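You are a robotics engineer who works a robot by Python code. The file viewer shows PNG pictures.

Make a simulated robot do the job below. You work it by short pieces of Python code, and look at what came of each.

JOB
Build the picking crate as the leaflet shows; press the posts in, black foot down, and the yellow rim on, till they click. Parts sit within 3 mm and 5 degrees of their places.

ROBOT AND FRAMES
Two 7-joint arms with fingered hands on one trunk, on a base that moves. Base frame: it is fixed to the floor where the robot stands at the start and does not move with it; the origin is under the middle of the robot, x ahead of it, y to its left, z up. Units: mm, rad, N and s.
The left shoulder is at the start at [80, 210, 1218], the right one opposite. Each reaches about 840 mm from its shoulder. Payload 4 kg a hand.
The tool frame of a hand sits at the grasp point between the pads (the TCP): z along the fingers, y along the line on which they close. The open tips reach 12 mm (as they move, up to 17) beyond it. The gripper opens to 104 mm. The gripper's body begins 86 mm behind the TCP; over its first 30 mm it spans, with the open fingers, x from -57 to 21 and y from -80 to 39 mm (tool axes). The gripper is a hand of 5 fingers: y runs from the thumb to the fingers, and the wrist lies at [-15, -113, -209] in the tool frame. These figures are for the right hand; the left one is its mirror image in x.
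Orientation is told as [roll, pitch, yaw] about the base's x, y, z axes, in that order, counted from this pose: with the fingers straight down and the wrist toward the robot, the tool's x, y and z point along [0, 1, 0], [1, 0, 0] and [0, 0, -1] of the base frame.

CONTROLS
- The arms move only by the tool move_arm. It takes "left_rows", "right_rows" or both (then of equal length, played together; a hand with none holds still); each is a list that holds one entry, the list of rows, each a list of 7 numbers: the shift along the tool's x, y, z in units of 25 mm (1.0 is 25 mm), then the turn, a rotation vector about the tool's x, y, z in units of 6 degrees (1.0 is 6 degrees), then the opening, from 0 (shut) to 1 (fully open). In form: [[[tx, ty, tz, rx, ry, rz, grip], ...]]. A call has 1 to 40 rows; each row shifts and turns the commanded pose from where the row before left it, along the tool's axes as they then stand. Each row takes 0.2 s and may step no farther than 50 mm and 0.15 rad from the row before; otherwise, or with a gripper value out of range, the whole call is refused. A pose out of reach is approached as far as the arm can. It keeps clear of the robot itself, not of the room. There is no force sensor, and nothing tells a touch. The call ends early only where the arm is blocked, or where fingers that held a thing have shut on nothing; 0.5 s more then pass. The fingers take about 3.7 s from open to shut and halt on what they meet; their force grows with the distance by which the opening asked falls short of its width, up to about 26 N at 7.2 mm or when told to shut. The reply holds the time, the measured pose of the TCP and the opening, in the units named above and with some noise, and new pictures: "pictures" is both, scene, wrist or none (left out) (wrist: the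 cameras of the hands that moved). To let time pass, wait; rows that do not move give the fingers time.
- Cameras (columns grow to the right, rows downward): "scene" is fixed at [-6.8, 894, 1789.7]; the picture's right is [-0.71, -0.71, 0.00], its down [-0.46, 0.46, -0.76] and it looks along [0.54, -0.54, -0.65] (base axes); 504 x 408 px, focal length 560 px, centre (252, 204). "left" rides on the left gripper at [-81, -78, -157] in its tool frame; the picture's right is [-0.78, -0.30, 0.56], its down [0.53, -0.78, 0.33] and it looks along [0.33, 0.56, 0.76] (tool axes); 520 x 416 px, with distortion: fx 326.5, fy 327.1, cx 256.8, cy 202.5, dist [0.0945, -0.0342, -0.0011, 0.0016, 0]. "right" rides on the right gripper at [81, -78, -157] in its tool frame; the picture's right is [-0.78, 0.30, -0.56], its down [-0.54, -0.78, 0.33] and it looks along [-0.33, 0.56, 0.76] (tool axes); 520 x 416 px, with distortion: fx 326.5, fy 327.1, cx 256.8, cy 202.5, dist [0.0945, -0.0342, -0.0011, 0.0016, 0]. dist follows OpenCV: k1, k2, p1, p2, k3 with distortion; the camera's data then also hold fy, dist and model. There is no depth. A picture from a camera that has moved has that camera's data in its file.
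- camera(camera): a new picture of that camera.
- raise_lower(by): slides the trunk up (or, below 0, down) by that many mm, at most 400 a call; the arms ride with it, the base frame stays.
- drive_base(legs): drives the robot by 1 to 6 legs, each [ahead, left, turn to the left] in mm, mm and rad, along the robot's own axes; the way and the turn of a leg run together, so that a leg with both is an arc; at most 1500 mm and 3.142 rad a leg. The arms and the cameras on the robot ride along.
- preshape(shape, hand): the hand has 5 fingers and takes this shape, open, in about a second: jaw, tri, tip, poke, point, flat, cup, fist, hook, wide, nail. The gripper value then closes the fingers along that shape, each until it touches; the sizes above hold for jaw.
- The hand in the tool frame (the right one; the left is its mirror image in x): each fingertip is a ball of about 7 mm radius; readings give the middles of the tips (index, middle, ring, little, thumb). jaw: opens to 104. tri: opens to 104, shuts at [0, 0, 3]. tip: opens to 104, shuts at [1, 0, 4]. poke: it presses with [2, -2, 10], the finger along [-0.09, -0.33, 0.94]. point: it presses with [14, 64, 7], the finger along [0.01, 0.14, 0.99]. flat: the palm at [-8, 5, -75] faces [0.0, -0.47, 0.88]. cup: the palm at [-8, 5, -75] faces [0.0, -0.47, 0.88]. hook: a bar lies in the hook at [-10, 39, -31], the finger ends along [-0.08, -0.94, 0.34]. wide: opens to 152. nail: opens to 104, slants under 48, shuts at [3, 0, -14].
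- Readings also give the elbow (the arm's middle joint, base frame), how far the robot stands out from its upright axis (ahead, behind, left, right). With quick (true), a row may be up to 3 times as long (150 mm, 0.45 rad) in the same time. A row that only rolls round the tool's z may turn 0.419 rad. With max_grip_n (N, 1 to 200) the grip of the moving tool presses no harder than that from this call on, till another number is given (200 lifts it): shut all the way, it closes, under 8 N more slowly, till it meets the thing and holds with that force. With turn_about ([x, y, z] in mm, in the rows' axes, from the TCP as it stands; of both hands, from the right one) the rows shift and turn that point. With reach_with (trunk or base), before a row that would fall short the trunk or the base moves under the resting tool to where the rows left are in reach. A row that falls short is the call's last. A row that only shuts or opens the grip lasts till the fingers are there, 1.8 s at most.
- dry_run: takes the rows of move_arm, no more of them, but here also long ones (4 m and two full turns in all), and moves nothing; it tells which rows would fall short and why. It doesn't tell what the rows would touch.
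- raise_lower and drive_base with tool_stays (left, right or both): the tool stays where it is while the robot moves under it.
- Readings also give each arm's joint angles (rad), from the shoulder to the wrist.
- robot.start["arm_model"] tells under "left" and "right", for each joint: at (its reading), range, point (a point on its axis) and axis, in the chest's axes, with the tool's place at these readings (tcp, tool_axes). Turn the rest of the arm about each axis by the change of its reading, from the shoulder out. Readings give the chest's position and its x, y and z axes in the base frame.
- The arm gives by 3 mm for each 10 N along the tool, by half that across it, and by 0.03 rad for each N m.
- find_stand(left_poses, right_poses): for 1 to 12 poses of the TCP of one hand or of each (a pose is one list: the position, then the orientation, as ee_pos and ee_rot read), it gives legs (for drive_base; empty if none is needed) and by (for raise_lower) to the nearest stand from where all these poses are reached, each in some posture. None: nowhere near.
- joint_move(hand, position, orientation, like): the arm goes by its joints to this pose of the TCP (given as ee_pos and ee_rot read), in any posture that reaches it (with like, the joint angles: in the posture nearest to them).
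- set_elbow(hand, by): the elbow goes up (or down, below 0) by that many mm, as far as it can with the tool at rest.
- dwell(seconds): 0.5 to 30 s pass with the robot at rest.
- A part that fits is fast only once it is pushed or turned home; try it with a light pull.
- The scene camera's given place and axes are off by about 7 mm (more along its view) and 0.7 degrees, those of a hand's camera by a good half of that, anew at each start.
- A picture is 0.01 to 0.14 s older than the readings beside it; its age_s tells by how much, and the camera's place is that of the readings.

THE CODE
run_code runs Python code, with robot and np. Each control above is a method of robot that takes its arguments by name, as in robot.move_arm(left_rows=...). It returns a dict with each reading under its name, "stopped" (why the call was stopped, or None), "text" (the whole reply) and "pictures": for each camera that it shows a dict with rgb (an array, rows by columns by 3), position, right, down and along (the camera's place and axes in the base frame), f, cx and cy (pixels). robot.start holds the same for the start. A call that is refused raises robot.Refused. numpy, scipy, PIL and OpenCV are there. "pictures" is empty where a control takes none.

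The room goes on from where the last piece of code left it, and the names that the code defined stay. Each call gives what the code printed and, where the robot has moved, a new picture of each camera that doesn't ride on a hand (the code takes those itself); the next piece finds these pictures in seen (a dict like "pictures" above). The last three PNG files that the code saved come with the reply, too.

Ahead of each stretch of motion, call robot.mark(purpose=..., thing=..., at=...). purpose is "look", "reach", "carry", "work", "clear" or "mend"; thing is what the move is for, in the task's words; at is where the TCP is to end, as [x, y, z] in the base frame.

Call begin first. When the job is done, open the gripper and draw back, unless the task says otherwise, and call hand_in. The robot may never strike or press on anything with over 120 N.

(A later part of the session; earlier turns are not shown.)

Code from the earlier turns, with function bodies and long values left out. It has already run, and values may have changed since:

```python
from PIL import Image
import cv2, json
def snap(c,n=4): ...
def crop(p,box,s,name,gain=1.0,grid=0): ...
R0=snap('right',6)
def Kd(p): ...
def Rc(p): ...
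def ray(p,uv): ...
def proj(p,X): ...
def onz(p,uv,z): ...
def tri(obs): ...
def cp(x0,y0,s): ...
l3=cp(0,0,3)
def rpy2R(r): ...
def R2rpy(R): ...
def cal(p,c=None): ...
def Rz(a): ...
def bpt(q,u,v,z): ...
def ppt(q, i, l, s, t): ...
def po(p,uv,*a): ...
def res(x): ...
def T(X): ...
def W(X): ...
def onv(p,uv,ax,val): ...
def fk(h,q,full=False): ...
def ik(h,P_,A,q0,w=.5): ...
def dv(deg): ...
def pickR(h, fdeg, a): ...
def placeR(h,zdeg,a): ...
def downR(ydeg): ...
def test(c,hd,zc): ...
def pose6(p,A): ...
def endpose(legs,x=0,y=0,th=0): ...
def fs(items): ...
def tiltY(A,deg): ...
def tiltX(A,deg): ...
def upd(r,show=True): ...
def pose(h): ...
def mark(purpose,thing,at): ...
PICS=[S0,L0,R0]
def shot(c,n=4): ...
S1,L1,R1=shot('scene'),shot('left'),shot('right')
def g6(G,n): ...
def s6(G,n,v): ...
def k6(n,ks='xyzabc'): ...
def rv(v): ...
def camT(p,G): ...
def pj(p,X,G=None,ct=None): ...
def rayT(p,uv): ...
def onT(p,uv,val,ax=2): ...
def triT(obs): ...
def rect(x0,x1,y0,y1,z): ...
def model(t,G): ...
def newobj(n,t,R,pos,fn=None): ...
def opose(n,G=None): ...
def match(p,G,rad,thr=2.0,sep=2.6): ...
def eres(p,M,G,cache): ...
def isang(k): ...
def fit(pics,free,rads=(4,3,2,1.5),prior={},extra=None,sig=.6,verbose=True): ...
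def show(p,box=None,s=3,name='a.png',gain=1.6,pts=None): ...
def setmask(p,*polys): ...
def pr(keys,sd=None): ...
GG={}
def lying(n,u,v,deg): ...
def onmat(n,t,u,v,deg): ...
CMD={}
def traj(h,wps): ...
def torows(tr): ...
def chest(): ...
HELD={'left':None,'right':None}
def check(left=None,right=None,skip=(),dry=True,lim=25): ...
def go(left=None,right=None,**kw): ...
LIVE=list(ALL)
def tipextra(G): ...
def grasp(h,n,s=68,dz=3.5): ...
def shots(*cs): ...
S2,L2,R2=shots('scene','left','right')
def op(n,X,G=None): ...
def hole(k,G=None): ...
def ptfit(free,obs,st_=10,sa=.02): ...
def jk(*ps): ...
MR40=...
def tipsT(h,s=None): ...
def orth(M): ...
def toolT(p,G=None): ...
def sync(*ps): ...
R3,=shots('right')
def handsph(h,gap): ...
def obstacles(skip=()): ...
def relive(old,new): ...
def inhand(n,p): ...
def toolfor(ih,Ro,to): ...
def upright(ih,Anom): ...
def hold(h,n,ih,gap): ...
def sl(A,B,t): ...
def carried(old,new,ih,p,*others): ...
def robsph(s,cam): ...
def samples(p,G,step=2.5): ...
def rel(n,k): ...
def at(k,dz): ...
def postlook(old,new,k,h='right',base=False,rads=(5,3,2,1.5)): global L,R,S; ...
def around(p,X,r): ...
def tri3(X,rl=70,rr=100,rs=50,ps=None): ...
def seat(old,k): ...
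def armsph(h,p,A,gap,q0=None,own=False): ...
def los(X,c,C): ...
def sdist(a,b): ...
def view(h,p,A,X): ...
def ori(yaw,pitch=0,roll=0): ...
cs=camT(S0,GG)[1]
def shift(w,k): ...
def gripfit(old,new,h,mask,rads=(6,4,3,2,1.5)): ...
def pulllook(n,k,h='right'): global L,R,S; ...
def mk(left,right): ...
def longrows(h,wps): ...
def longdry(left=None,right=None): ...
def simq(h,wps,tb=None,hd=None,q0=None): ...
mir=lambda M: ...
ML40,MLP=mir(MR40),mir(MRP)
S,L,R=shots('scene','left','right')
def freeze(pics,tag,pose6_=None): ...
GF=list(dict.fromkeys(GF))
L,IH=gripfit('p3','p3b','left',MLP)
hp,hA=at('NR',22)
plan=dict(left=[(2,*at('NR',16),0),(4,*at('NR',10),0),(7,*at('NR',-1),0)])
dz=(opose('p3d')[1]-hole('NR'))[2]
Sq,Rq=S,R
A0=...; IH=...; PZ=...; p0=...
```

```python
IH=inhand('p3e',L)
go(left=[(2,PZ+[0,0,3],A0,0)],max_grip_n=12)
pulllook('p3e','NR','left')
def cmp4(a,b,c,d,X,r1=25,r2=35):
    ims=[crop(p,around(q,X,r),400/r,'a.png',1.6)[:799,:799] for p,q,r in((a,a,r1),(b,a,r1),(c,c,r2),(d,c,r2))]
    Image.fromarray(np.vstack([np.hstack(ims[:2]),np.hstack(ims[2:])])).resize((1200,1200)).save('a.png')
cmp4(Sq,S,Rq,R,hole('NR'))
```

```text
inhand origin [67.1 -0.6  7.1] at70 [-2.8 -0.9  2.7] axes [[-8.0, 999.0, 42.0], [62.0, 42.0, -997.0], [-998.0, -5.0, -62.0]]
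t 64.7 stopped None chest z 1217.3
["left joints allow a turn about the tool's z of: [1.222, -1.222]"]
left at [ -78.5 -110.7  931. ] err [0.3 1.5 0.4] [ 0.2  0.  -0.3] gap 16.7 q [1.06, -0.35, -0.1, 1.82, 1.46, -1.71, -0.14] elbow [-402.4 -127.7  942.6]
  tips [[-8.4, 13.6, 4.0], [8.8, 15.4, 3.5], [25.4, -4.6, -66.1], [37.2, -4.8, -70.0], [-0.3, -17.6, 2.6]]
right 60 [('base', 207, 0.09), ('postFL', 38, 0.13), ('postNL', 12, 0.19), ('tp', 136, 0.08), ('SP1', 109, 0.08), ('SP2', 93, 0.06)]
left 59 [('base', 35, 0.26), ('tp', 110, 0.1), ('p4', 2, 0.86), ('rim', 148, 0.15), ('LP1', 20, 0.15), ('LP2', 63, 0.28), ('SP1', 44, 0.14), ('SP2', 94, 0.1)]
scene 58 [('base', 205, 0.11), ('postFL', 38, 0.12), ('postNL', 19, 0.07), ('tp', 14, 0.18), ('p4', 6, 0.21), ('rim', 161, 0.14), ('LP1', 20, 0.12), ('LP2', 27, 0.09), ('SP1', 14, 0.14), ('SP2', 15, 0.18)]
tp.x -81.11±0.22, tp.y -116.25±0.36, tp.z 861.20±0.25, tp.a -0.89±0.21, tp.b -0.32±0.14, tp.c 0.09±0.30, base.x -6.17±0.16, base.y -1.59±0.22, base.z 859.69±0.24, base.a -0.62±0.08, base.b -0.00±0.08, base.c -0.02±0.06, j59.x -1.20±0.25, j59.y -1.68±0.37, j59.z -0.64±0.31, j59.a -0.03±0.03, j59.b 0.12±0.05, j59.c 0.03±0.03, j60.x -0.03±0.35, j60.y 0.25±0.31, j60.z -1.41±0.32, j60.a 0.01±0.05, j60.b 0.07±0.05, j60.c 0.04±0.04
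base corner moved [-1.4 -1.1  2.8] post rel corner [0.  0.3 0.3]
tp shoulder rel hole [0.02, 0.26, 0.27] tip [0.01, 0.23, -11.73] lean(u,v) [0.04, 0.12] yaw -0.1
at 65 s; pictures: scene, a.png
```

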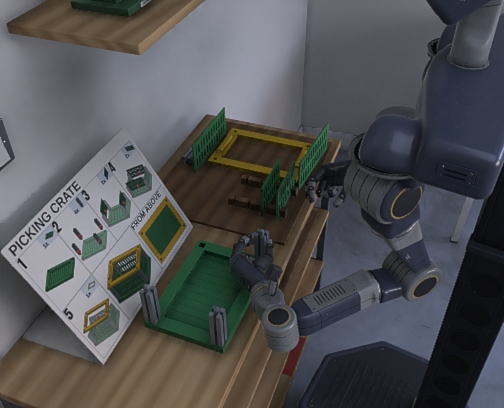

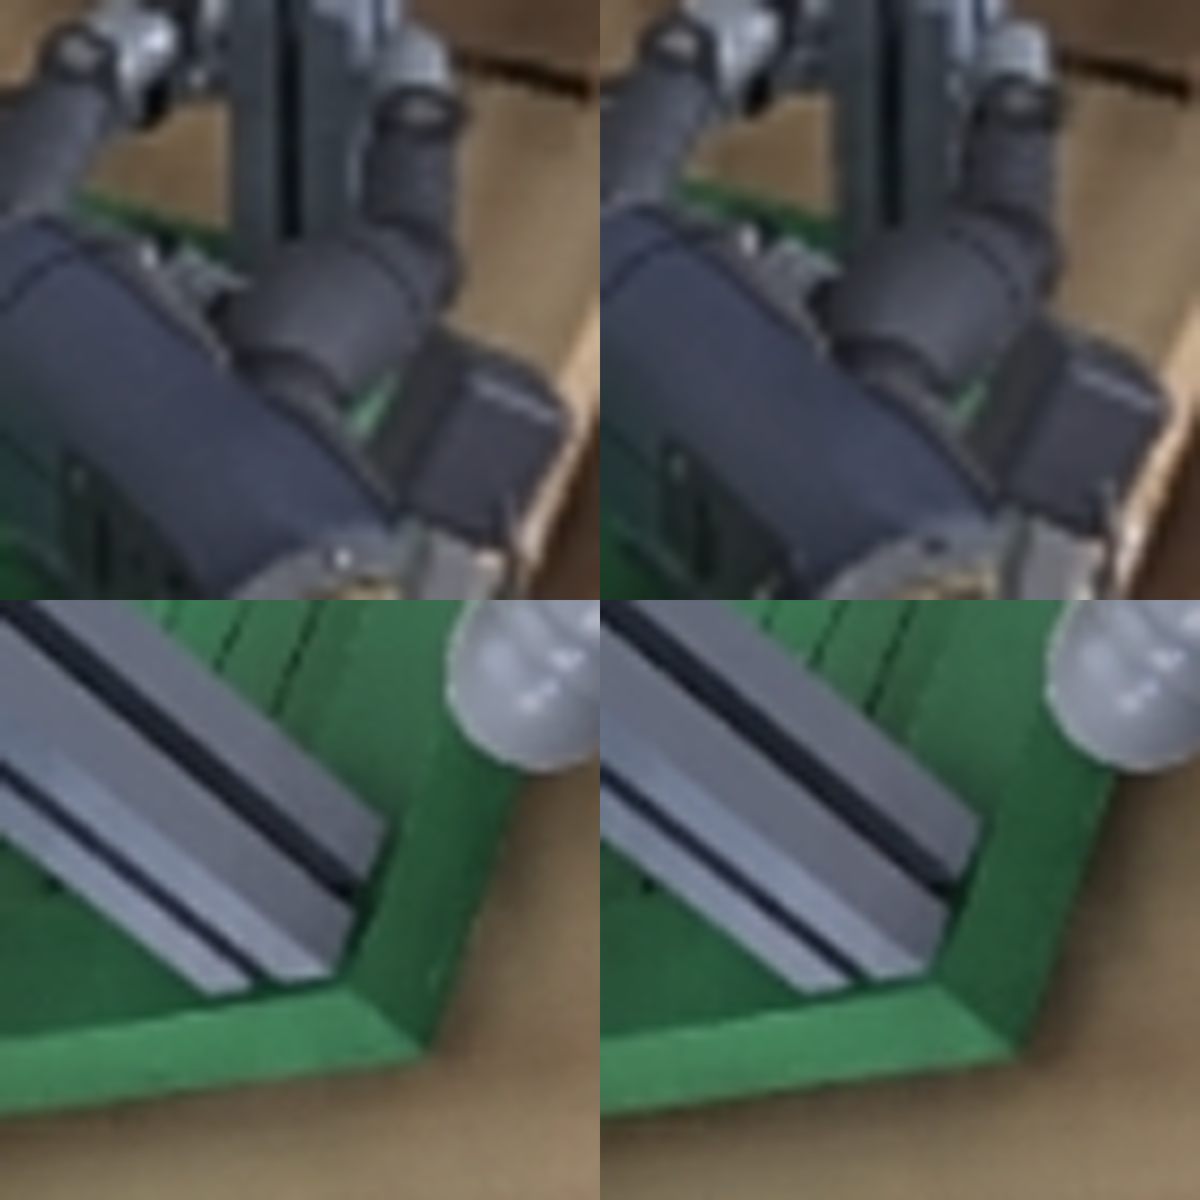

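```python
seat('p3e','NR');HELD['left']=None
def rectify(p,n,x,l,s_=6):
    yy,zz=np.meshgrid(np.arange(l+5,-l-5,-1/s_),np.arange(95,-5,-1/s_));X=op(n,np.c_[np.full(yy.size,x),yy.ravel(),zz.ravel()]);uv=pj(p,X).astype(np.float32)
    im=cv2.remap(p['rgb'],uv[:,0].reshape(yy.shape),uv[:,1].reshape(yy.shape),cv2.INTER_CUBIC);im=np.clip(im*1.6,0,255).astype(np.uint8)
    for z in range(0,91,10): cv2.line(im,(0,(95-z)*s_),(60,(95-z)*s_),(255,0,0));cv2.putText(im,str(z),(0,(95-z)*s_-2),0,.5,(255,0,0))
    cv2.line(im,(int((l+5)*s_),0),(int((l+5)*s_),600),(255,0,0));return im
a=rectify(R1,'LP1',-2,108.6);b=rectify(R0,'SP2',-2,108.6);Image.fromarray(np.vstack([a,b])).save('a.png')
def pgrasp(n,tilt=0,dy=0,depth=9):
    R_,t_=opose(n);A=tiltY(R_@downR(0),tilt);return t_+R_@[0,dy,GG['ph']-depth]-A@[0,-.5,3.5],A
gp,gA=pgrasp('LP1',-18,4,10);print(gp,gA)
plan=dict(left=[(1,PZ,A0,0),(2,PZ,A0,.38),(4,PZ+[0,8,45],A0,.38),(7,[-55,-135,1055],sl(A0,gA,.2),.36),(14,[170,-410,1025],sl(A0,gA,.85),.3),(18,gp+[0,0,38],gA,.27)])
check(**plan,lim=50);longdry(left=plan['left']+[(0,gp,gA),(0,gp+[0,10,50],gA)])
```

```text
[ 221.  -478.7  932.7] [[-0.   1.   0. ]
 [ 1.   0.  -0.3]
 [-0.3 -0.  -1. ]]
left ikerr 0.0 reach 574 q [-0.4  1.3 -0.6  0.5  0.3 -1.   1. ] elbow [ -84.1 -173.9 1118.6] {'table': (30.3, 'finger', 2), 'base': (15.8, 'finger', 2), 'postNL': (47.1, 'wrist', 3), 'postNR': (-8.3, 'thumb', 1), 'LP1': (22.2, 'finger', 19)}
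arms (121, 'arm', 'finger', 19)
every row is in reach
left fingertips at the last pose, as now bent (base frame): [[1048.0, 25.0, 969.0], [1042.0, 40.0, 964.0], [1010.0, 66.0, 1026.0], [1004.0, 77.0, 1026.0], [1015.0, 19.0, 968.0]]
every row is in reach
left fingertips at the last pose, as now bent (base frame): [[1044.0, 34.0, 981.0], [1038.0, 49.0, 976.0], [1006.0, 75.0, 1038.0], [1000.0, 86.0, 1038.0], [1012.0, 28.0, 980.0]]
at 65 s; pictures: scene, a.png
```

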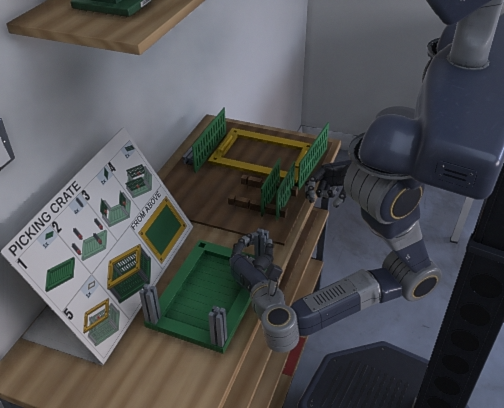

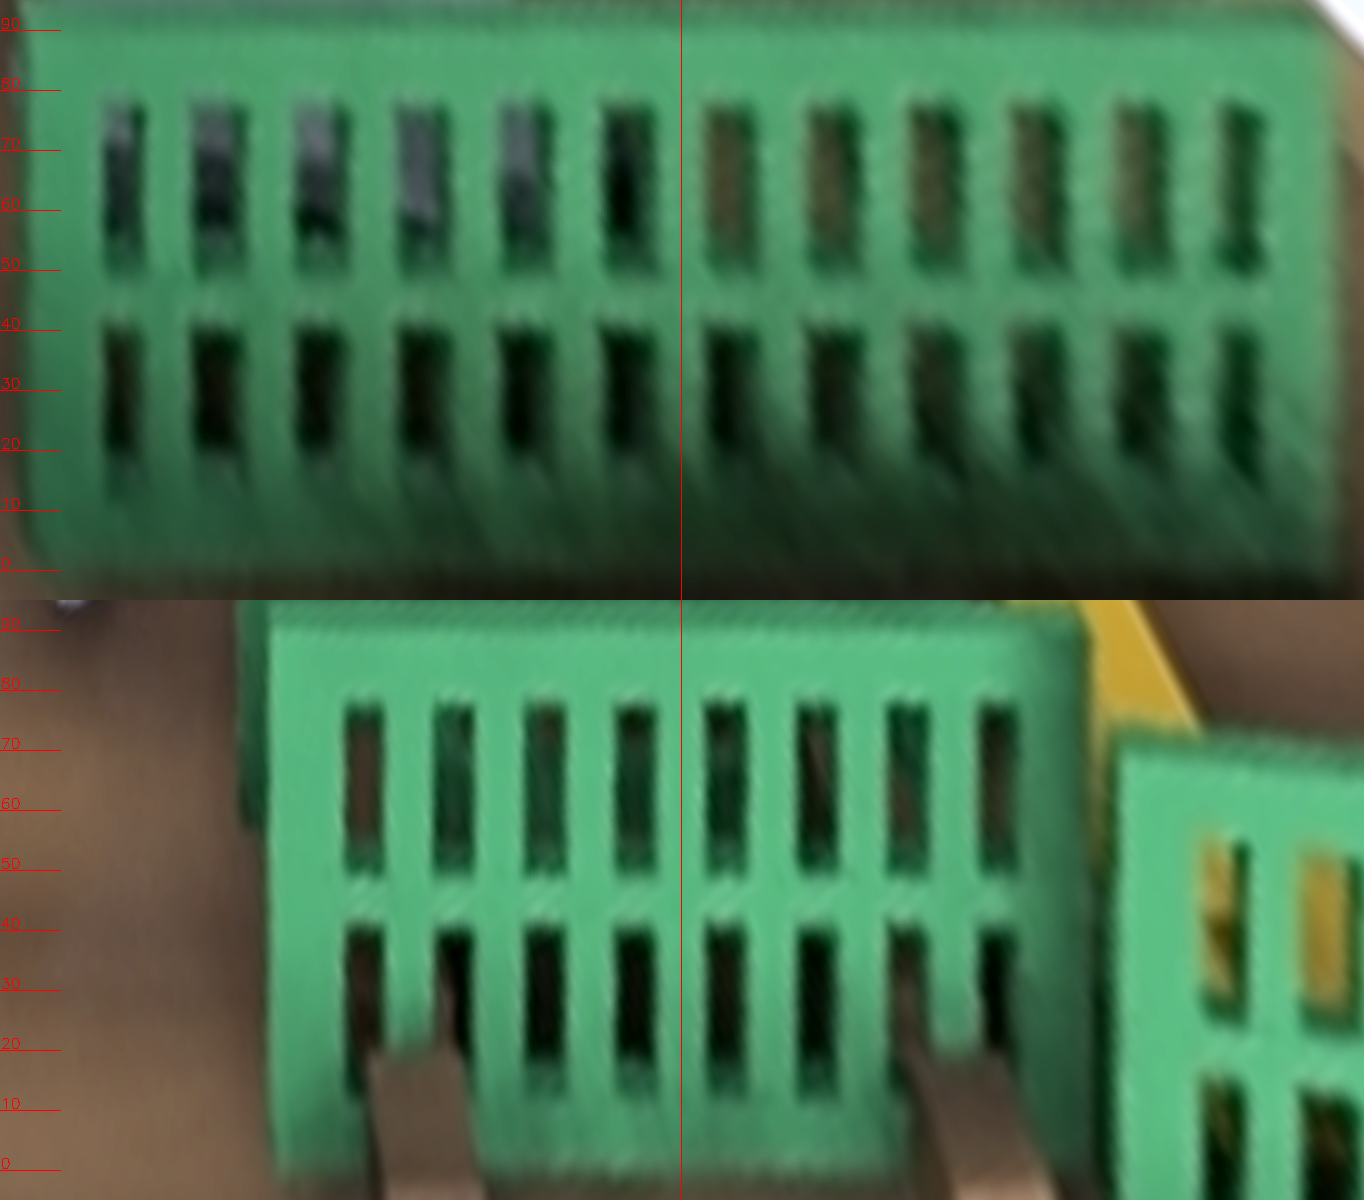

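```python
gp,gA=pgrasp('LP1',-16,8.5,10)
plan=dict(left=[(1,PZ,A0,0),(2,PZ,A0,.38),(4,PZ+[0,8,45],A0,.38),(7,[-55,-135,1055],sl(A0,gA,.2),.36),(15,[170,-410,1025],sl(A0,gA,.85),.3),(19,gp+[0,0,36],gA,.27)])
check(**plan,lim=50)
mark('clear','third post',plan['left'][2][1]);go(left=plan['left'][:3])
mark('reach','far long panel',gp);go(left=shift(plan['left'],4))
S,L,R=shots('scene','left','right');setmask(L,ML40,MLP);setmask(R,MR40)
fr=jk(L,R)+k6('base','xyc');sd=fit([S,L,R],fr,rads=(6,4,3,2,1.5));pr(fr,sd);sync(L,R)
show(L,name='a.png',pts=tipsT('left'));
```

```text
left ikerr 0.0 reach 576 q [-0.4  1.3 -0.7  0.5  0.3 -1.1  1. ] elbow [ -83.9 -175.8 1121.7] {'table': (30.3, 'finger', 2), 'base': (15.8, 'finger', 2), 'postNL': (47.1, 'wrist', 3), 'postNR': (-8.3, 'thumb', 1), 'LP1': (21.4, 'finger', 20)}
arms (122, 'arm', 'finger', 19)
every row is in reach
left fingertips at the last pose, as now bent (base frame): [[1046.0, 29.0, 967.0], [1040.0, 44.0, 962.0], [1009.0, 68.0, 1025.0], [1003.0, 79.0, 1026.0], [1013.0, 23.0, 966.0]]
t 67.1 stopped None chest z 1217.4
["left joints allow a turn about the tool's z of: [1.396, -1.047]"]
left at [ -78.  -102.9  972.2] err [ 0.7  1.4 -0.4] [ 0.4  0.1 -0.3] gap 37.9 q [1.06, -0.32, -0.08, 1.93, 1.49, -1.73, 0.0] elbow [-400.8 -121.4  939.9]
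  tips [[-8.2, 26.1, 3.7], [9.6, 27.6, 4.3], [24.6, -7.0, -55.4], [35.9, -8.8, -61.6], [0.8, -27.7, 3.0]]
t 71.3 stopped None chest z 1218.5
["left joints allow a turn about the tool's z of: [1.222, -0.349]"]
left at [ 219.8 -476.1  966.6] err [-1.1 -1.8 -2.1] [-0.   0.1 -0.2] gap 27.0 q [-0.4, 1.3, -0.78, 0.5, 0.35, -1.07, 1.08] elbow [ -78.1 -164.7 1123.3]
  tips [[-8.2, 21.1, 3.2], [8.9, 21.4, 4.8], [24.6, -7.0, -55.4], [35.9, -8.8, -61.6], [-0.9, -21.9, 3.2]]
scene 61 [('base', 223, 0.12), ('postFL', 37, 0.1), ('postNL', 19, 0.16), ('postNR', 16, 0.3), ('p4', 6, 0.19), ('rim', 37, 0.11), ('LP1', 21, 0.13), ('LP2', 5, 0.8), ('SP1', 7, 0.13), ('SP2', 8, 0.2)]
left 62 [('p4', 91, 0.09), ('rim', 145, 0.07), ('LP1', 115, 0.1)]
right 63 [('base', 294, 0.16), ('postFL', 54, 0.13), ('postNL', 63, 0.12), ('postNR', 148, 0.07), ('SP1', 109, 0.06), ('SP2', 100, 0.06)]
j62.x -0.37±0.22, j62.y -0.48±0.34, j62.z -1.87±0.17, j62.a -0.08±0.06, j62.b 0.06±0.04, j62.c 0.06±0.04, j63.x 0.35±0.32, j63.y -0.25±0.24, j63.z 0.33±0.29, j63.a 0.02±0.02, j63.b 0.05±0.04, j63.c 0.04±0.04, base.x -6.05±0.12, base.y -2.20±0.12, base.c 0.08±0.04
sync left [-1.3 -1.3 -1.3] [-0.3 -0.1 -0.2]
sync right [-0.1 -0.8 -0.4] [ 0. -0.  0.]
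at 71 s; pictures: scene, a.png
```

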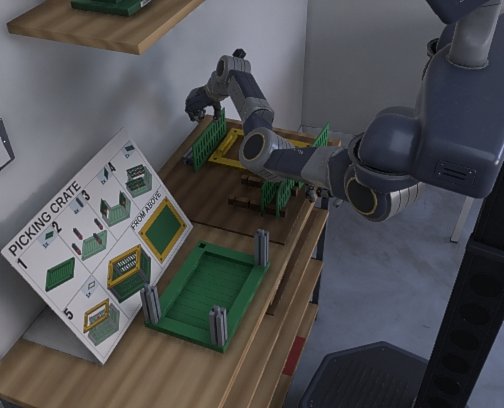

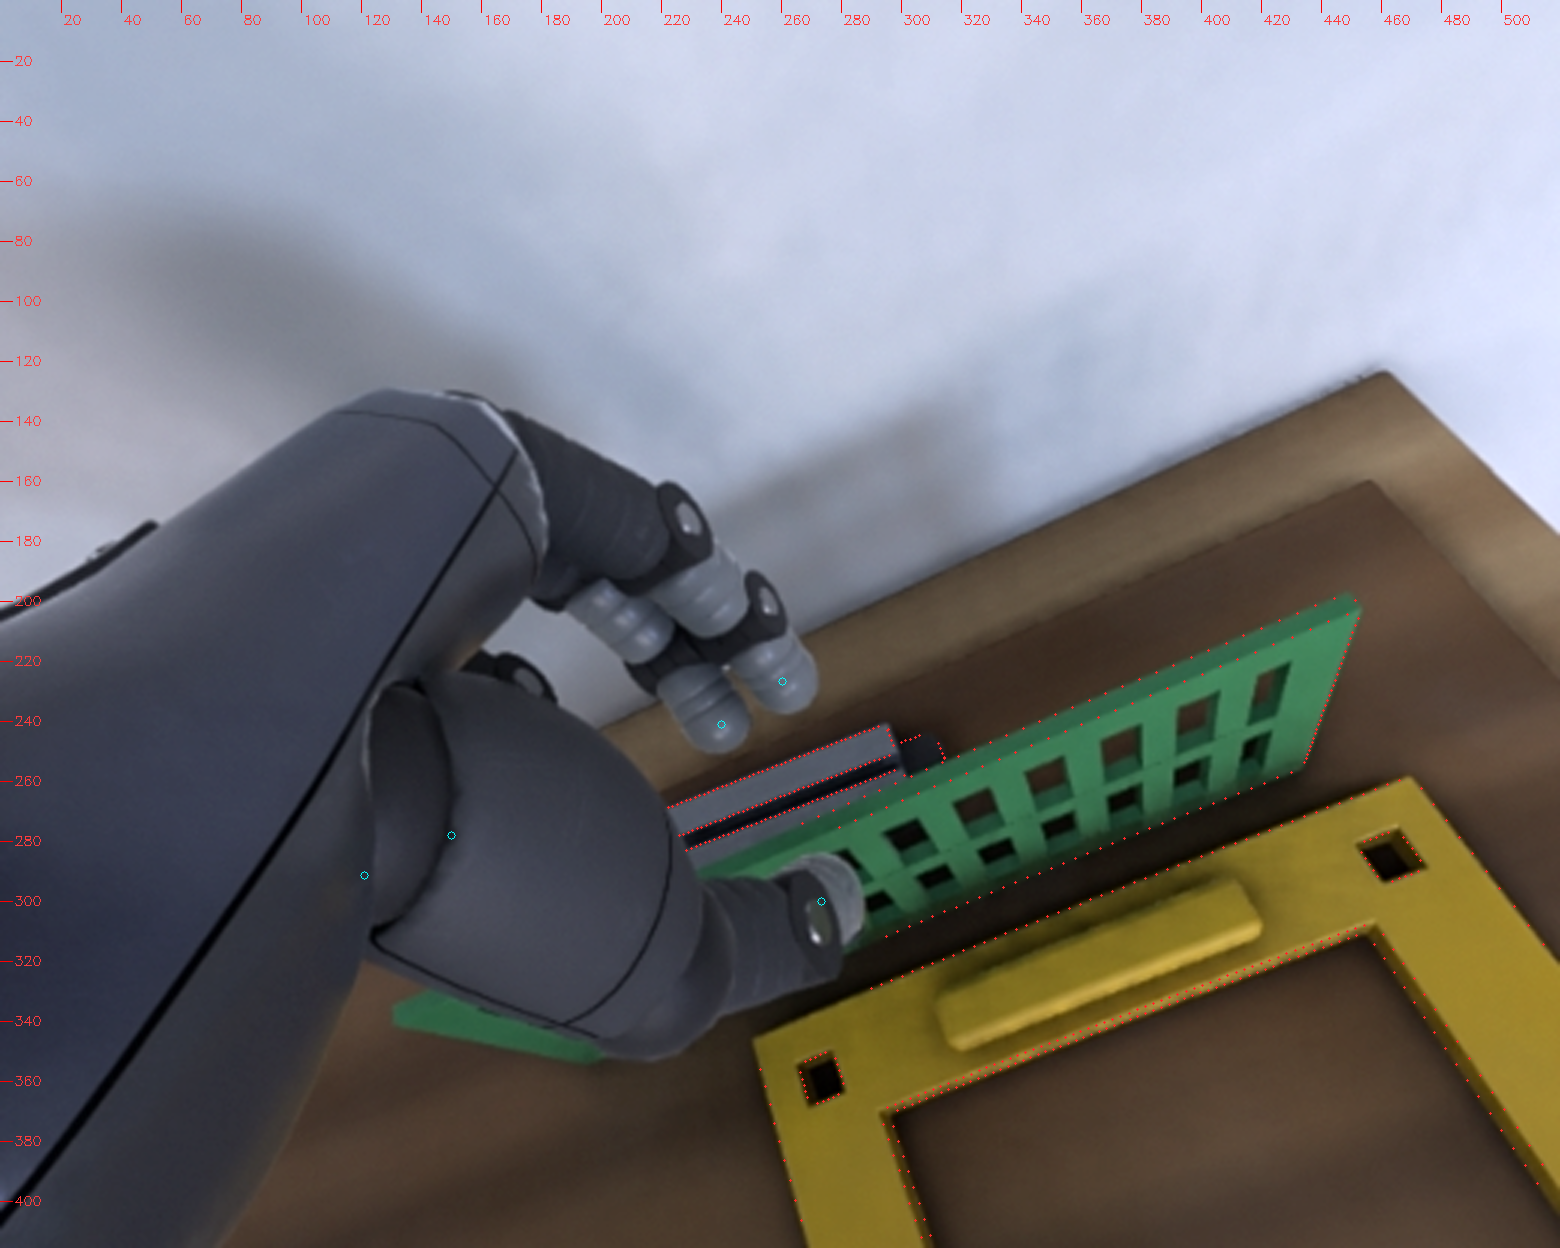

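```python
_model=model
def model(t,G):
    E,B=_model(t,G)
    if t in('lp','sp'):
        l=G[t+'l'];n=5 if t=='lp' else 3;pt=(l-G['sb'])/n;d=G['pd'];h=G['ph'];bw=G['bw']
        ys=[-l+G['sm']]+[y for k in range(-n,n+1) for y in(k*pt-bw,k*pt+bw)]+[l-G['sm']];X=[]
        for x in(-d,d):
            for z0,z1 in((G['sz'],h/2-G['sc']),(h/2+G['sc'],h-G['sz'])):
                for a,b in zip(ys[::2],ys[1::2]): X+=[((x,a,z0),(x,a,z1)),((x,b,z0),(x,b,z1)),((x,a,z1),(x,b,z1)),((x,a,z0),(x,b,z0))]
        E=np.vstack([E,np.array(X)])
    return E,B
GG.update(sb=23,bw=4,sm=12,sz=12,sc=4)
PRE4=[S,L,R];GF+=freeze(PRE4,'3')
ks='sb bw sm sz sc'.split();sd=fit([L,R,R3,R2,PICS[46],PICS[48],R0],ks,rads=(2,1.5,1.5));pr(ks,sd)
gp,gA=pgrasp('LP1',-16,8.5,10)
plan=dict(left=[(2,gp+[0,0,14],gA,.22),(4,gp,gA,.17),(5,gp,gA,0)])
check(**plan,dry=False)
go(**plan,max_grip_n=12)
L,=shots('left');show(L,name='a.png',pts=tipsT('left'));
```

```text
left 62 [('p4', 91, 0.09), ('rim', 145, 0.07), ('LP1', 268, 0.13)]
right 63 [('base3', 294, 0.16), ('postFL3', 54, 0.13), ('postNL3', 63, 0.12), ('postNR3', 148, 0.07), ('SP1', 171, 0.1), ('SP2', 210, 0.11)]
right 9 [('base0', 237, 0.08), ('p1b', 334, 0.05), ('p2', 34, 0.15), ('p3', 56, 0.11), ('SP1', 261, 0.13), ('SP2', 55, 0.09)]
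right 8 [('base0', 322, 0.09), ('p1', 123, 0.05), ('p2', 58, 0.1), ('p3', 59, 0.08), ('SP1', 183, 0.12), ('SP2', 52, 0.05)]
left 46 [('p3', 183, 0.07), ('p4', 48, 0.07), ('LP1', 115, 0.08)]
left 48 [('p3b', 94, 0.07), ('p4', 17, 0.07), ('LP1', 164, 0.08)]
right 2 [('p1', 58, 0.05), ('p2', 56, 0.09), ('p3', 1, 0.17), ('rim', 180, 0.13), ('LP1', 140, 0.17), ('LP2', 156, 0.51), ('SP1', 64, 0.1), ('SP2', 158, 0.11)]
sb 23.11±0.02, bw 3.93±0.01, sm 12.10±0.04, sz 12.08±0.05, sc 4.19±0.07
left ikerr 0.0 reach 578 q [-0.4  1.3 -0.8  0.4  0.3 -1.   1.1] elbow [ -82.9 -171.3 1114.7] {'LP1': (-2.5, 'thumb', 5)}
arms (120, 'arm', 'finger', 4)
t 74.8 stopped None chest z 1218.5
["left joints allow a turn about the tool's z of: [1.047, -0.175]"]
left at [ 221.4 -474.3  932.8] err [ 0.5 -0.1  0.1] [ 0.4  0.2 -0.2] gap 0.4 q [-0.42, 1.26, -0.78, 0.44, 0.34, -1.0, 1.08] elbow [ -82.9 -169.3 1115.7]
  tips [[-7.7, 7.4, 3.7], [8.0, 7.1, 4.9], [25.7, -7.2, -63.2], [36.9, -5.9, -70.3], [0.3, -7.2, 2.5]]
at 75 s; pictures: scene, a.png
```

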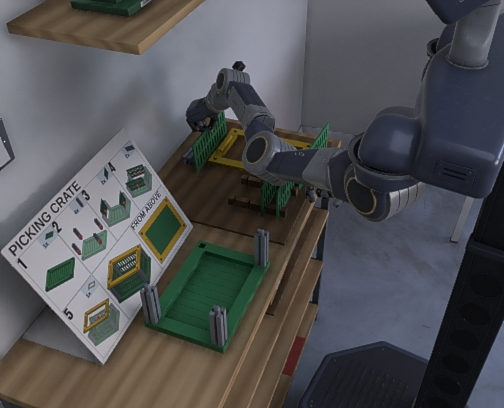

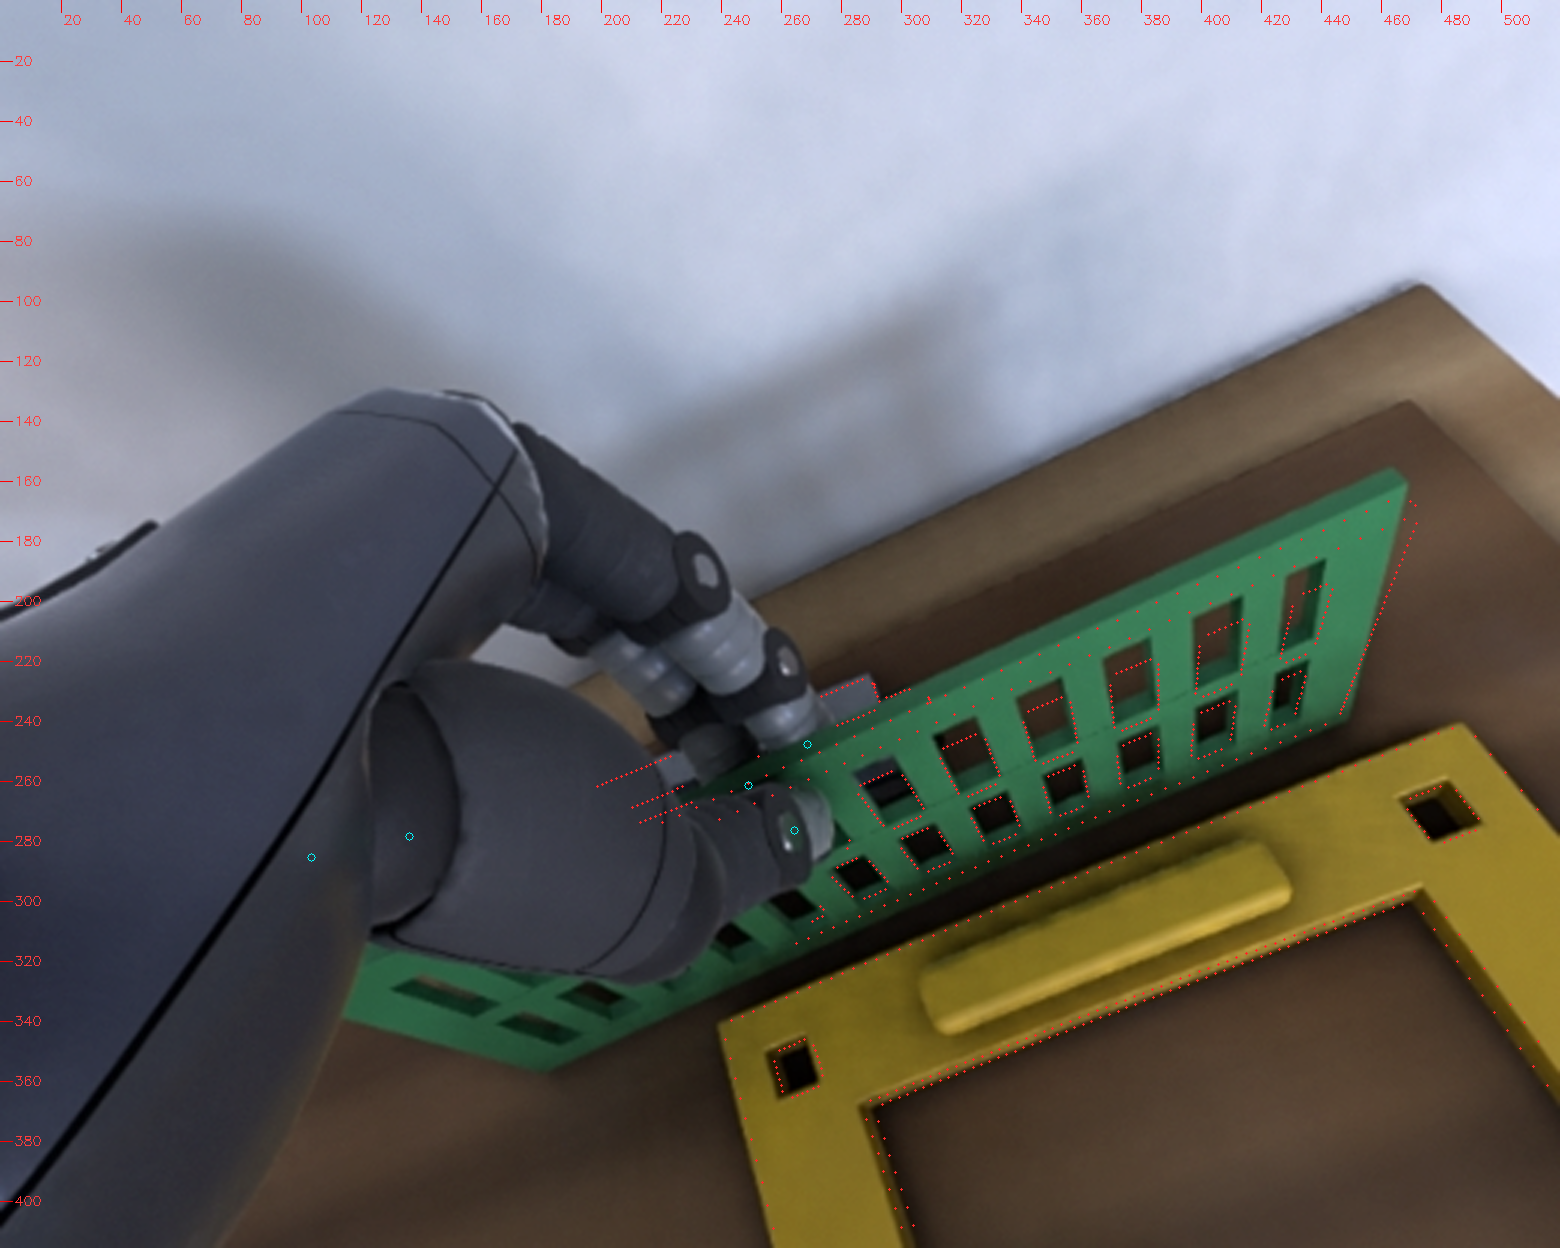

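```python
MLQ=[(0,190),(117,124),(160,130),(235,172),(268,208),(277,240),(255,253),(232,261),(222,266),(250,262),(270,258),(281,272),(275,295),(244,305),(228,326),(205,331),(124,316),(78,416),(0,416)]
MRQ=[(517-x,y-1) if x>0 else (520,y) for x,y in MLQ]
setmask(L,MLQ);L['skip']=['LP1'];fit([L],jk(L))
R_,t_=opose('LP1');newobj('LP1b','lp',R_,t_);relive('LP1','LP1b');L['objs']=list(LIVE);L['skip']=[];l=GG['lpl']
ptfit(k6('LP1b'),[(L,'LP1b',[-2,-l,90],l3(1408,485)),(L,'LP1b',[-2,-l,0],l3(1349,722)),(L,'LP1b',[-2,l,0],l3(548,1073))],st_=3,sa=.05)
sd=fit([L],k6('LP1b')+jk(L),rads=(3,2,1.5));pr(k6('LP1b'),sd);sync(L);IHL=inhand('LP1b',L);hold('left','LP1b',IHL,2)
AT=30
SrFR,_,_=armsph('right',hole('FR')+[0,-4,92],placeR('right',90,30),20,np.array([-.9,.4,.5,1.5,.6,-.9,.4]))
SrL,q,e=armsph('right',[-6,113,1050],tiltY(downR(90),-10),10,np.array([-1,1.5,.8,.5,-.6,-1,-.7]));print(q,e)
X=np.array([hole('FR'),hole('FR')+[0,0,95],hole('NR')+[0,0,95],hole('FL')+[0,0,95],hole('NL')+[0,0,95]])
for p,y,pi in [((-60,260,970),-45,15),((-40,260,970),-55,15),((-20,260,970),-65,10),((-60,250,960),-50,20),((0,260,970),-70,15),((-30,270,980),-60,20),((-30,240,990),-50,10)]:
    A=tiltY(ori(y,pi),-16);Sl,q,e=armsph('left',p,A,2,np.array([1.5,.6,-.4,1.4,1.3,-1.9,-1.2]));uv,c=view('left',p,A,X)
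    Hs=HELD['left'][1].copy();Hs[:,:3]=Hs[:,:3]@A.T+p;Hs[:,3]=14;Sl=np.vstack([Sl,Hs])
    print(p,y,pi,'e',round(e),q,'uv',uv.round().astype(int).tolist(),'d',round(np.linalg.norm(c-X[0])),'\n    scene',los(X,cs,Sl),'own',los(X,c,Hs),'arms',round(sdist(Sl,SrL)),'low',Hs[:,2].min().round())
```

```text
left 64 [('p4', 15, 0.23), ('rim', 228, 0.15)]
ptfit [-0.   0.2 -0.  -0.4 -0.2 -0.1]
LP1b.x 217.07, LP1b.y -485.62, LP1b.z 848.87, LP1b.a -0.51, LP1b.b 4.04, LP1b.c 0.77
left 64 [('p4', 9, 0.18), ('rim', 228, 0.15), ('LP1b', 360, 0.1)]
LP1b.x 216.96±0.11, LP1b.y -485.14±0.11, LP1b.z 850.24±0.29, LP1b.a -0.46±0.11, LP1b.b 3.99±0.10, LP1b.c 0.80±0.07
sync left [0.4 0.4 0.2] [ 0.3  0.2 -0.2]
inhand origin [11.7 -4.3 82.6] at70 [-6.8  0.3 15.2] axes [[35.0, 998.0, 59.0], [964.0, -18.0, -265.0], [-263.0, 66.0, -962.0]]
[-1.2  1.5  0.9  0.4 -0.5 -1.2 -0.9] 0.009639640407326957
(-60, 260, 970) -45 15 e 0 [ 1.6  1.  -0.7  1.   1.6 -2.  -1.3] uv [[341, 77], [327, 11], [459, -22], [238, 123], [384, 122]] d 562 
    scene [142.1 184.1 108.9  60.5  41.5] own [52.2 79.8 66.5 56.6 21.6] arms 94 low 889.0
(-40, 260, 970) -55 15 e 0 [ 1.5  1.1 -0.9  0.8  1.7 -2.  -1.4] uv [[309, 89], [291, 28], [411, -10], [225, 136], [378, 118]] d 563 
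    scene [130.2 172.5  88.4  52.3  37. ] own [53.9 81.  69.9 53.3 24.8] arms 93 low 889.0
(-20, 260, 970) -65 10 e 0 [ 1.4  1.3 -1.1  0.6  1.8 -2.  -1.6] uv [[272, 81], [249, 19], [365, -24], [207, 136], [368, 102]] d 558 
    scene [ 93.5 135.4  59.5  43.7   0.8] own [66.5 92.3 83.8 57.3 34.4] arms 86 low 888.0
(-60, 250, 960) -50 20 e 0 [ 1.6  1.  -0.8  0.9  1.7 -2.  -1.4] uv [[323, 102], [304, 41], [424, 4], [222, 142], [364, 128]] d 560 
    scene [147.  191.1 109.5  65.6  48.9] own [45.4 73.7 62.3 51.2 24.1] arms 95 low 881.0
(0, 260, 970) -70 15 e 1 [ 1.2  1.4 -1.7  0.3  2.4 -2.  -1.8] uv [[273, 106], [249, 49], [358, 4], [219, 151], [380, 106]] d 562 
    scene [ 40.9  75.7  10.8  16.8 -26.9] own [55.7 82.4 75.8 47.8 30.1] arms 87 low 889.0
(-30, 270, 980) -60 20 e 0 [ 1.4  1.3 -1.2  0.5  2.1 -2.  -1.6] uv [[306, 117], [286, 62], [395, 25], [234, 157], [380, 129]] d 583 
    scene [109.2 149.7  66.1  56.7  19.6] own [42.9 69.8 61.  41.9 19.1] arms 95 low 901.0
(-30, 240, 990) -50 10 e 0 [ 1.5  1.1 -0.7  1.   1.6 -2.  -1.2] uv [[329, 80], [314, 15], [452, -15], [239, 146], [403, 149]] d 543 
    scene [ 98.3 139.1  91.2  19.6   8.2] own [53.8 81.1 65.  46.2  5. ] arms 66 low 908.0
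at 75 s; pictures: none, as the robot has not moved
```

```python
for p,y,pi in [((20,260,970),-35,15),((0,260,970),-40,20),((30,270,970),-45,15),((20,280,970),-40,20),((0,280,970),-35,20),((-20,270,970),-38,22)]:
    A=tiltY(ori(y,pi),-16);Sl,q,e=armsph('left',p,A,2,np.array([1.2,.8,-.4,1.2,1.1,-1.6,-1.]));uv,c=view('left',p,A,X)
    Hs=HELD['left'][1].copy();Hs[:,:3]=Hs[:,:3]@A.T+p;Hs[:,3]=14;Sl=np.vstack([Sl,Hs])
    print(p,y,pi,'e',round(e),np.round(q,2).tolist(),'uv',uv.round().astype(int).tolist(),'d',round(np.linalg.norm(c-X[0])),'\n    scene',los(X,cs,Sl),'own',los(X,c,Hs),'arms',round(sdist(Sl,SrL)),'low',Hs[:,2].min().round())
```

```text
(20, 260, 970) -35 15 e 0 [1.35, 0.98, -0.38, 0.89, 1.31, -1.89, -1.15] uv [[454, 63], [456, -22], [-999, -999], [334, 118], [577, 142]] d 519 
    scene [116.7 159.7  77.5  55.6  23.4] own [33.8 67.  78.  35.7 27.8] arms 63 low 889.0
(0, 260, 970) -40 20 e 0 [1.38, 0.98, -0.38, 0.83, 1.39, -1.97, -1.26] uv [[414, 87], [405, 15], [581, -27], [305, 131], [506, 133]] d 537 
    scene [125.6 179.7  81.5  58.5  25.2] own [30.6 62.2 64.9 36.9  8. ] arms 79 low 891.0
(30, 270, 970) -45 15 e 0 [1.26, 1.14, -0.4, 0.58, 1.31, -1.95, -1.38] uv [[407, 66], [401, -11], [581, -56], [318, 116], [548, 108]] d 538 
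    scene [100.1 142.5  51.5  58.9   1.4] own [41.6 72.2 72.4 40.  24.3] arms 74 low 889.0
(20, 280, 970) -40 20 e 0 [1.32, 1.09, -0.35, 0.62, 1.34, -1.94, -1.36] uv [[435, 78], [430, 2], [617, -44], [334, 119], [559, 112]] d 547 
    scene [121.3 159.2  63.7  78.2  23.2] own [30.  62.  70.9 35.6 26.3] arms 77 low 891.0
(0, 280, 970) -35 20 e 0 [1.4, 0.99, -0.35, 0.8, 1.36, -1.93, -1.25] uv [[449, 74], [445, -3], [-999, -999], [332, 115], [543, 120]] d 546 
    scene [133.5 181.5  82.4  75.7  40.3] own [29.3 61.6 72.7 37.5 20.6] arms 80 low 891.0
(-20, 270, 970) -38 22 e 0 [1.44, 0.96, -0.36, 0.85, 1.4, -1.99, -1.27] uv [[415, 90], [405, 20], [573, -21], [302, 129], [481, 128]] d 552 
    scene [135.1 188.9  90.7  66.7  25.2] own [28.9 60.1 62.7 39.1  4.2] arms 88 low 892.0
at 75 s; pictures: none, as the robot has not moved
```

```python
AT=30
gp,gA=grasp('right','p4',s=73,dz=5.0);print(gp)
p0,A0,_=CMD['left'];LW=([12,255,972],tiltY(ori(-45,14),-16));r0,RA0,_=CMD['right']
plan=dict(left=[(2,p0+[0,3,25],A0,0),(6,p0+[-50,110,115],sl(A0,LW[1],.1),0),(16,[70,40,1085],sl(A0,LW[1],.45),0),(21,[25,235,1050],sl(A0,LW[1],.8),0),(25,*LW,0)],
 right=[(9,None,None,None),(14,r0+[15,-20,105],sl(RA0,gA,.28),.4),(21,[100,-390,1020],sl(RA0,gA,.72),.4),(28,gp+[0,8,42],gA,.38)])
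check(**plan,skip=['LP1b'],lim=70)
```

```text
[ 257.5 -421.6  866.4]
left ikerr 0.0 reach 579 q [ 1.5  1.2 -1.   0.8  1.8 -1.8 -1.3] elbow [-285.2  235.8 1097.7] {'table*': (6.1, 'held', 0), 'mat*': (0.2, 'held', 0), 'mat': (67.9, 'finger', 0), 'wall': (62.2, 'finger', 2), 'p4*': (23.1, 'held', 0), 'p4': (46.3, 'finger', 0), 'rim*': (9.6, 'held', 0), 'rim': (51.2, 'thumb', 0), 'shelf': (58.4, 'wrist', 9), 'postNR': (69.0, 'arm', 6), 'leaflet*': (41.3, 'held', 8), 'postNL': (25.6, 'arm', 12), 'postFL*': (40.3, 'held', 18), 'postNL*': (29.5, 'held', 24), 'base*': (46.4, 'held', 29)}
right ikerr 156.4 reach 564 q [-0.6  1.1  0.7  0.6 -1.2 -1.   0.1] elbow [-153.5 -325.4 1078.6] {'table': (51.5, 'finger', 29), 'mat': (45.6, 'finger', 29), 'rack': (63.4, 'finger', 9), 'SP2': (61.1, 'finger', 9), 'wall': (15.2, 'finger', 29), 'p4': (25.0, 'finger', 29), 'rim': (46.2, 'thumb', 29), 'leaflet': (65.7, 'cam', 29)}
arms (120, 'arm', 'finger', 0)
right hand would fall short: row 12, 13, 14, 15, 19, 20, 21, 22, 23, 24, 25, 26, 27, 28, 29 (row 12: the arm would meet the robot's body; short by 9.0 mm and 0.035 rad; the last pose is in reach with the trunk moved by -150.0 mm; with reach_with the robot looks for a place from which the rows are in reach)
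left fingertips at the last pose, as now bent (base frame): [[557.0, 612.0, 973.0], [564.0, 626.0, 969.0], [551.0, 669.0, 1025.0], [556.0, 681.0, 1028.0], [548.0, 625.0, 969.0]]
right fingertips at the last pose, as now bent (base frame): [[1064.0, 119.0, 901.0], [1070.0, 105.0, 909.0], [1031.0, 107.0, 969.0], [1032.0, 100.0, 980.0], [1014.0, 92.0, 906.0]]
at 75 s; pictures: scene
```

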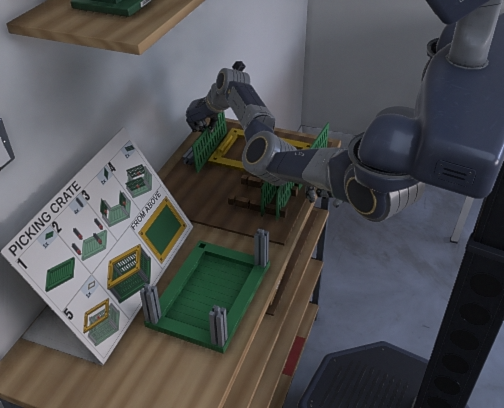

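```python
plan=dict(left=[(2,p0+[0,3,25],A0,0),(6,p0+[-40,100,135],sl(A0,LW[1],.05),0),(16,[115,40,1085],sl(A0,LW[1],.3),0),(21,[55,230,1055],sl(A0,LW[1],.7),0),(25,*LW,0)],
 right=[(9,None,None,None),(14,[-125,-160,1040],placeR('right',88,17),.4),(19,[45,-200,1045],placeR('right',88,50),.4),(25,[200,-360,985],placeR('right',88,95),.4),(29,gp+[0,8,42],gA,.38)])
check(**plan,skip=['LP1b'],lim=70)
[print(x) for x in simq('right',plan['right'])];
```

```text
left ikerr 0.0 reach 579 q [ 1.5  1.2 -1.   0.8  1.8 -1.8 -1.3] elbow [-282.9  233.7 1094. ] {'table*': (6.1, 'held', 0), 'mat*': (0.2, 'held', 0), 'mat': (67.9, 'finger', 0), 'wall': (62.2, 'finger', 2), 'p4*': (23.1, 'held', 0), 'p4': (46.3, 'finger', 0), 'rim*': (9.6, 'held', 0), 'rim': (51.2, 'thumb', 0), 'shelf': (39.9, 'wrist', 10), 'leaflet*': (38.1, 'held', 9), 'leaflet': (60.5, 'finger', 10), 'postNL': (32.4, 'arm', 12), 'postFL*': (35.1, 'held', 19), 'postNL*': (34.0, 'held', 25), 'base*': (46.4, 'held', 29)}
right ikerr 0.0 reach 564 q [-0.4  1.1  0.1  0.6 -0.7 -1.1  0.2] elbow [-144.5 -382.  1056. ] {'table': (51.5, 'finger', 29), 'mat': (45.6, 'finger', 29), 'rack': (63.4, 'finger', 9), 'SP2': (51.6, 'finger', 11), 'postNR': (66.4, 'finger', 14), 'wall': (15.2, 'finger', 29), 'p4': (25.0, 'finger', 29), 'rim': (46.2, 'thumb', 29), 'leaflet': (65.7, 'cam', 29)}
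arms (120, 'arm', 'finger', 0)
every row is in reach
left fingertips at the last pose, as now bent (base frame): [[557.0, 612.0, 973.0], [564.0, 626.0, 969.0], [551.0, 669.0, 1024.0], [556.0, 681.0, 1027.0], [548.0, 625.0, 968.0]]
right fingertips at the last pose, as now bent (base frame): [[1064.0, 119.0, 900.0], [1069.0, 105.0, 909.0], [1031.0, 106.0, 968.0], [1031.0, 100.0, 980.0], [1013.0, 92.0, 906.0]]
(9, [-1.39, -1.01, 0.46, 2.17, 0.24, 0.13, 1.57], np.float64(0.0), [-479.0, -699.0, 1073.0])
(14, [-1.49, -0.31, 0.66, 2.28, 0.3, -0.7, 1.3], np.float64(0.0), [-423.0, -551.0, 936.0])
(19, [-0.92, 0.67, 0.58, 1.83, 0.05, -1.58, 0.46], np.float64(0.0), [-274.0, -321.0, 972.0])
(25, [-0.5, 0.98, 0.29, 1.13, -0.4, -1.43, 0.04], np.float64(0.0), [-168.0, -362.0, 1034.0])
(29, [-0.41, 1.07, 0.09, 0.58, -0.72, -1.12, 0.2], np.float64(0.0), [-145.0, -382.0, 1056.0])
at 75 s; pictures: scene
```

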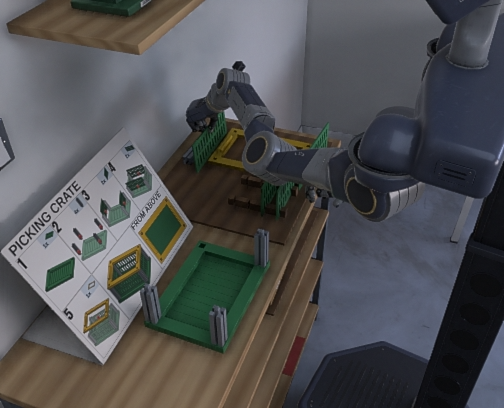

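```python
mark('carry','far long panel',LW[0]);go(left=plan['left'][:2])
L,=shots('left');setmask(L,MLQ);carried('LP1b','LP1c',IHL,L);show(L,name='a.png')
sd=fit([L],k6('LP1c')+jk(L),rads=(5,3,2,1.5));IHL=inhand('LP1c',L);hold('left','LP1c',IHL,2)
plan2=dict(left=shift(plan['left'],6),right=shift(plan['right'],6));check(**plan2,skip=['LP1c'],lim=60)
```

```text
t 76.7 stopped None chest z 1218.6
["left joints allow a turn about the tool's z of: [1.92, -1.222]"]
left at [ 179.6 -372.4 1070.5] err [-1.7  1.5  2.6] [ 0.3 -0.3  0.3] gap 0.3 q [-0.07, 1.22, -0.74, 1.18, 0.42, -1.52, 1.0] elbow [ -53.9  -75.3 1101.2]
  tips [[-8.8, 6.9, 4.1], [8.0, 7.1, 4.9], [24.6, -3.9, -66.5], [37.6, -6.2, -70.7], [0.3, -7.2, 2.5]]
left 65 [('rim', 98, 0.05), ('LP1c', 378, 0.08)]
inhand origin [11.4 -4.3 82.8] at70 [-7.   0.3 15.4] axes [[24.0, 998.0, 63.0], [965.0, -7.0, -264.0], [-263.0, 67.0, -963.0]]
left ikerr 0.0 reach 539 q [ 1.5  1.2 -1.   0.8  1.8 -1.8 -1.3] elbow [-283.2  234.1 1093.8] {'shelf': (36.2, 'wrist', 4), 'leaflet*': (30.9, 'held', 2), 'leaflet': (51.6, 'finger', 3), 'postNL': (33.7, 'arm', 6), 'postFL*': (35.0, 'held', 13), 'postNL*': (34.3, 'held', 19), 'table*': (45.7, 'held', 19), 'base*': (46.6, 'held', 23)}
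right ikerr 0.0 reach 564 q [-0.4  1.1  0.1  0.6 -0.7 -1.1  0.2] elbow [-144.2 -383.2 1056. ] {'SP2': (51.6, 'finger', 5), 'wall': (15.2, 'finger', 23), 'p4': (25.0, 'finger', 23), 'table': (51.5, 'finger', 23), 'mat': (45.6, 'finger', 23), 'rim': (46.2, 'thumb', 23)}
arms (142, 'held', 'finger', 10)
every row is in reach
left fingertips at the last pose, as now bent (base frame): [[557.0, 611.0, 973.0], [564.0, 626.0, 969.0], [553.0, 669.0, 1027.0], [556.0, 682.0, 1028.0], [548.0, 625.0, 968.0]]
right fingertips at the last pose, as now bent (base frame): [[1064.0, 119.0, 900.0], [1069.0, 105.0, 909.0], [1031.0, 106.0, 968.0], [1031.0, 100.0, 980.0], [1013.0, 92.0, 906.0]]
at 77 s; pictures: scene, a.png
```

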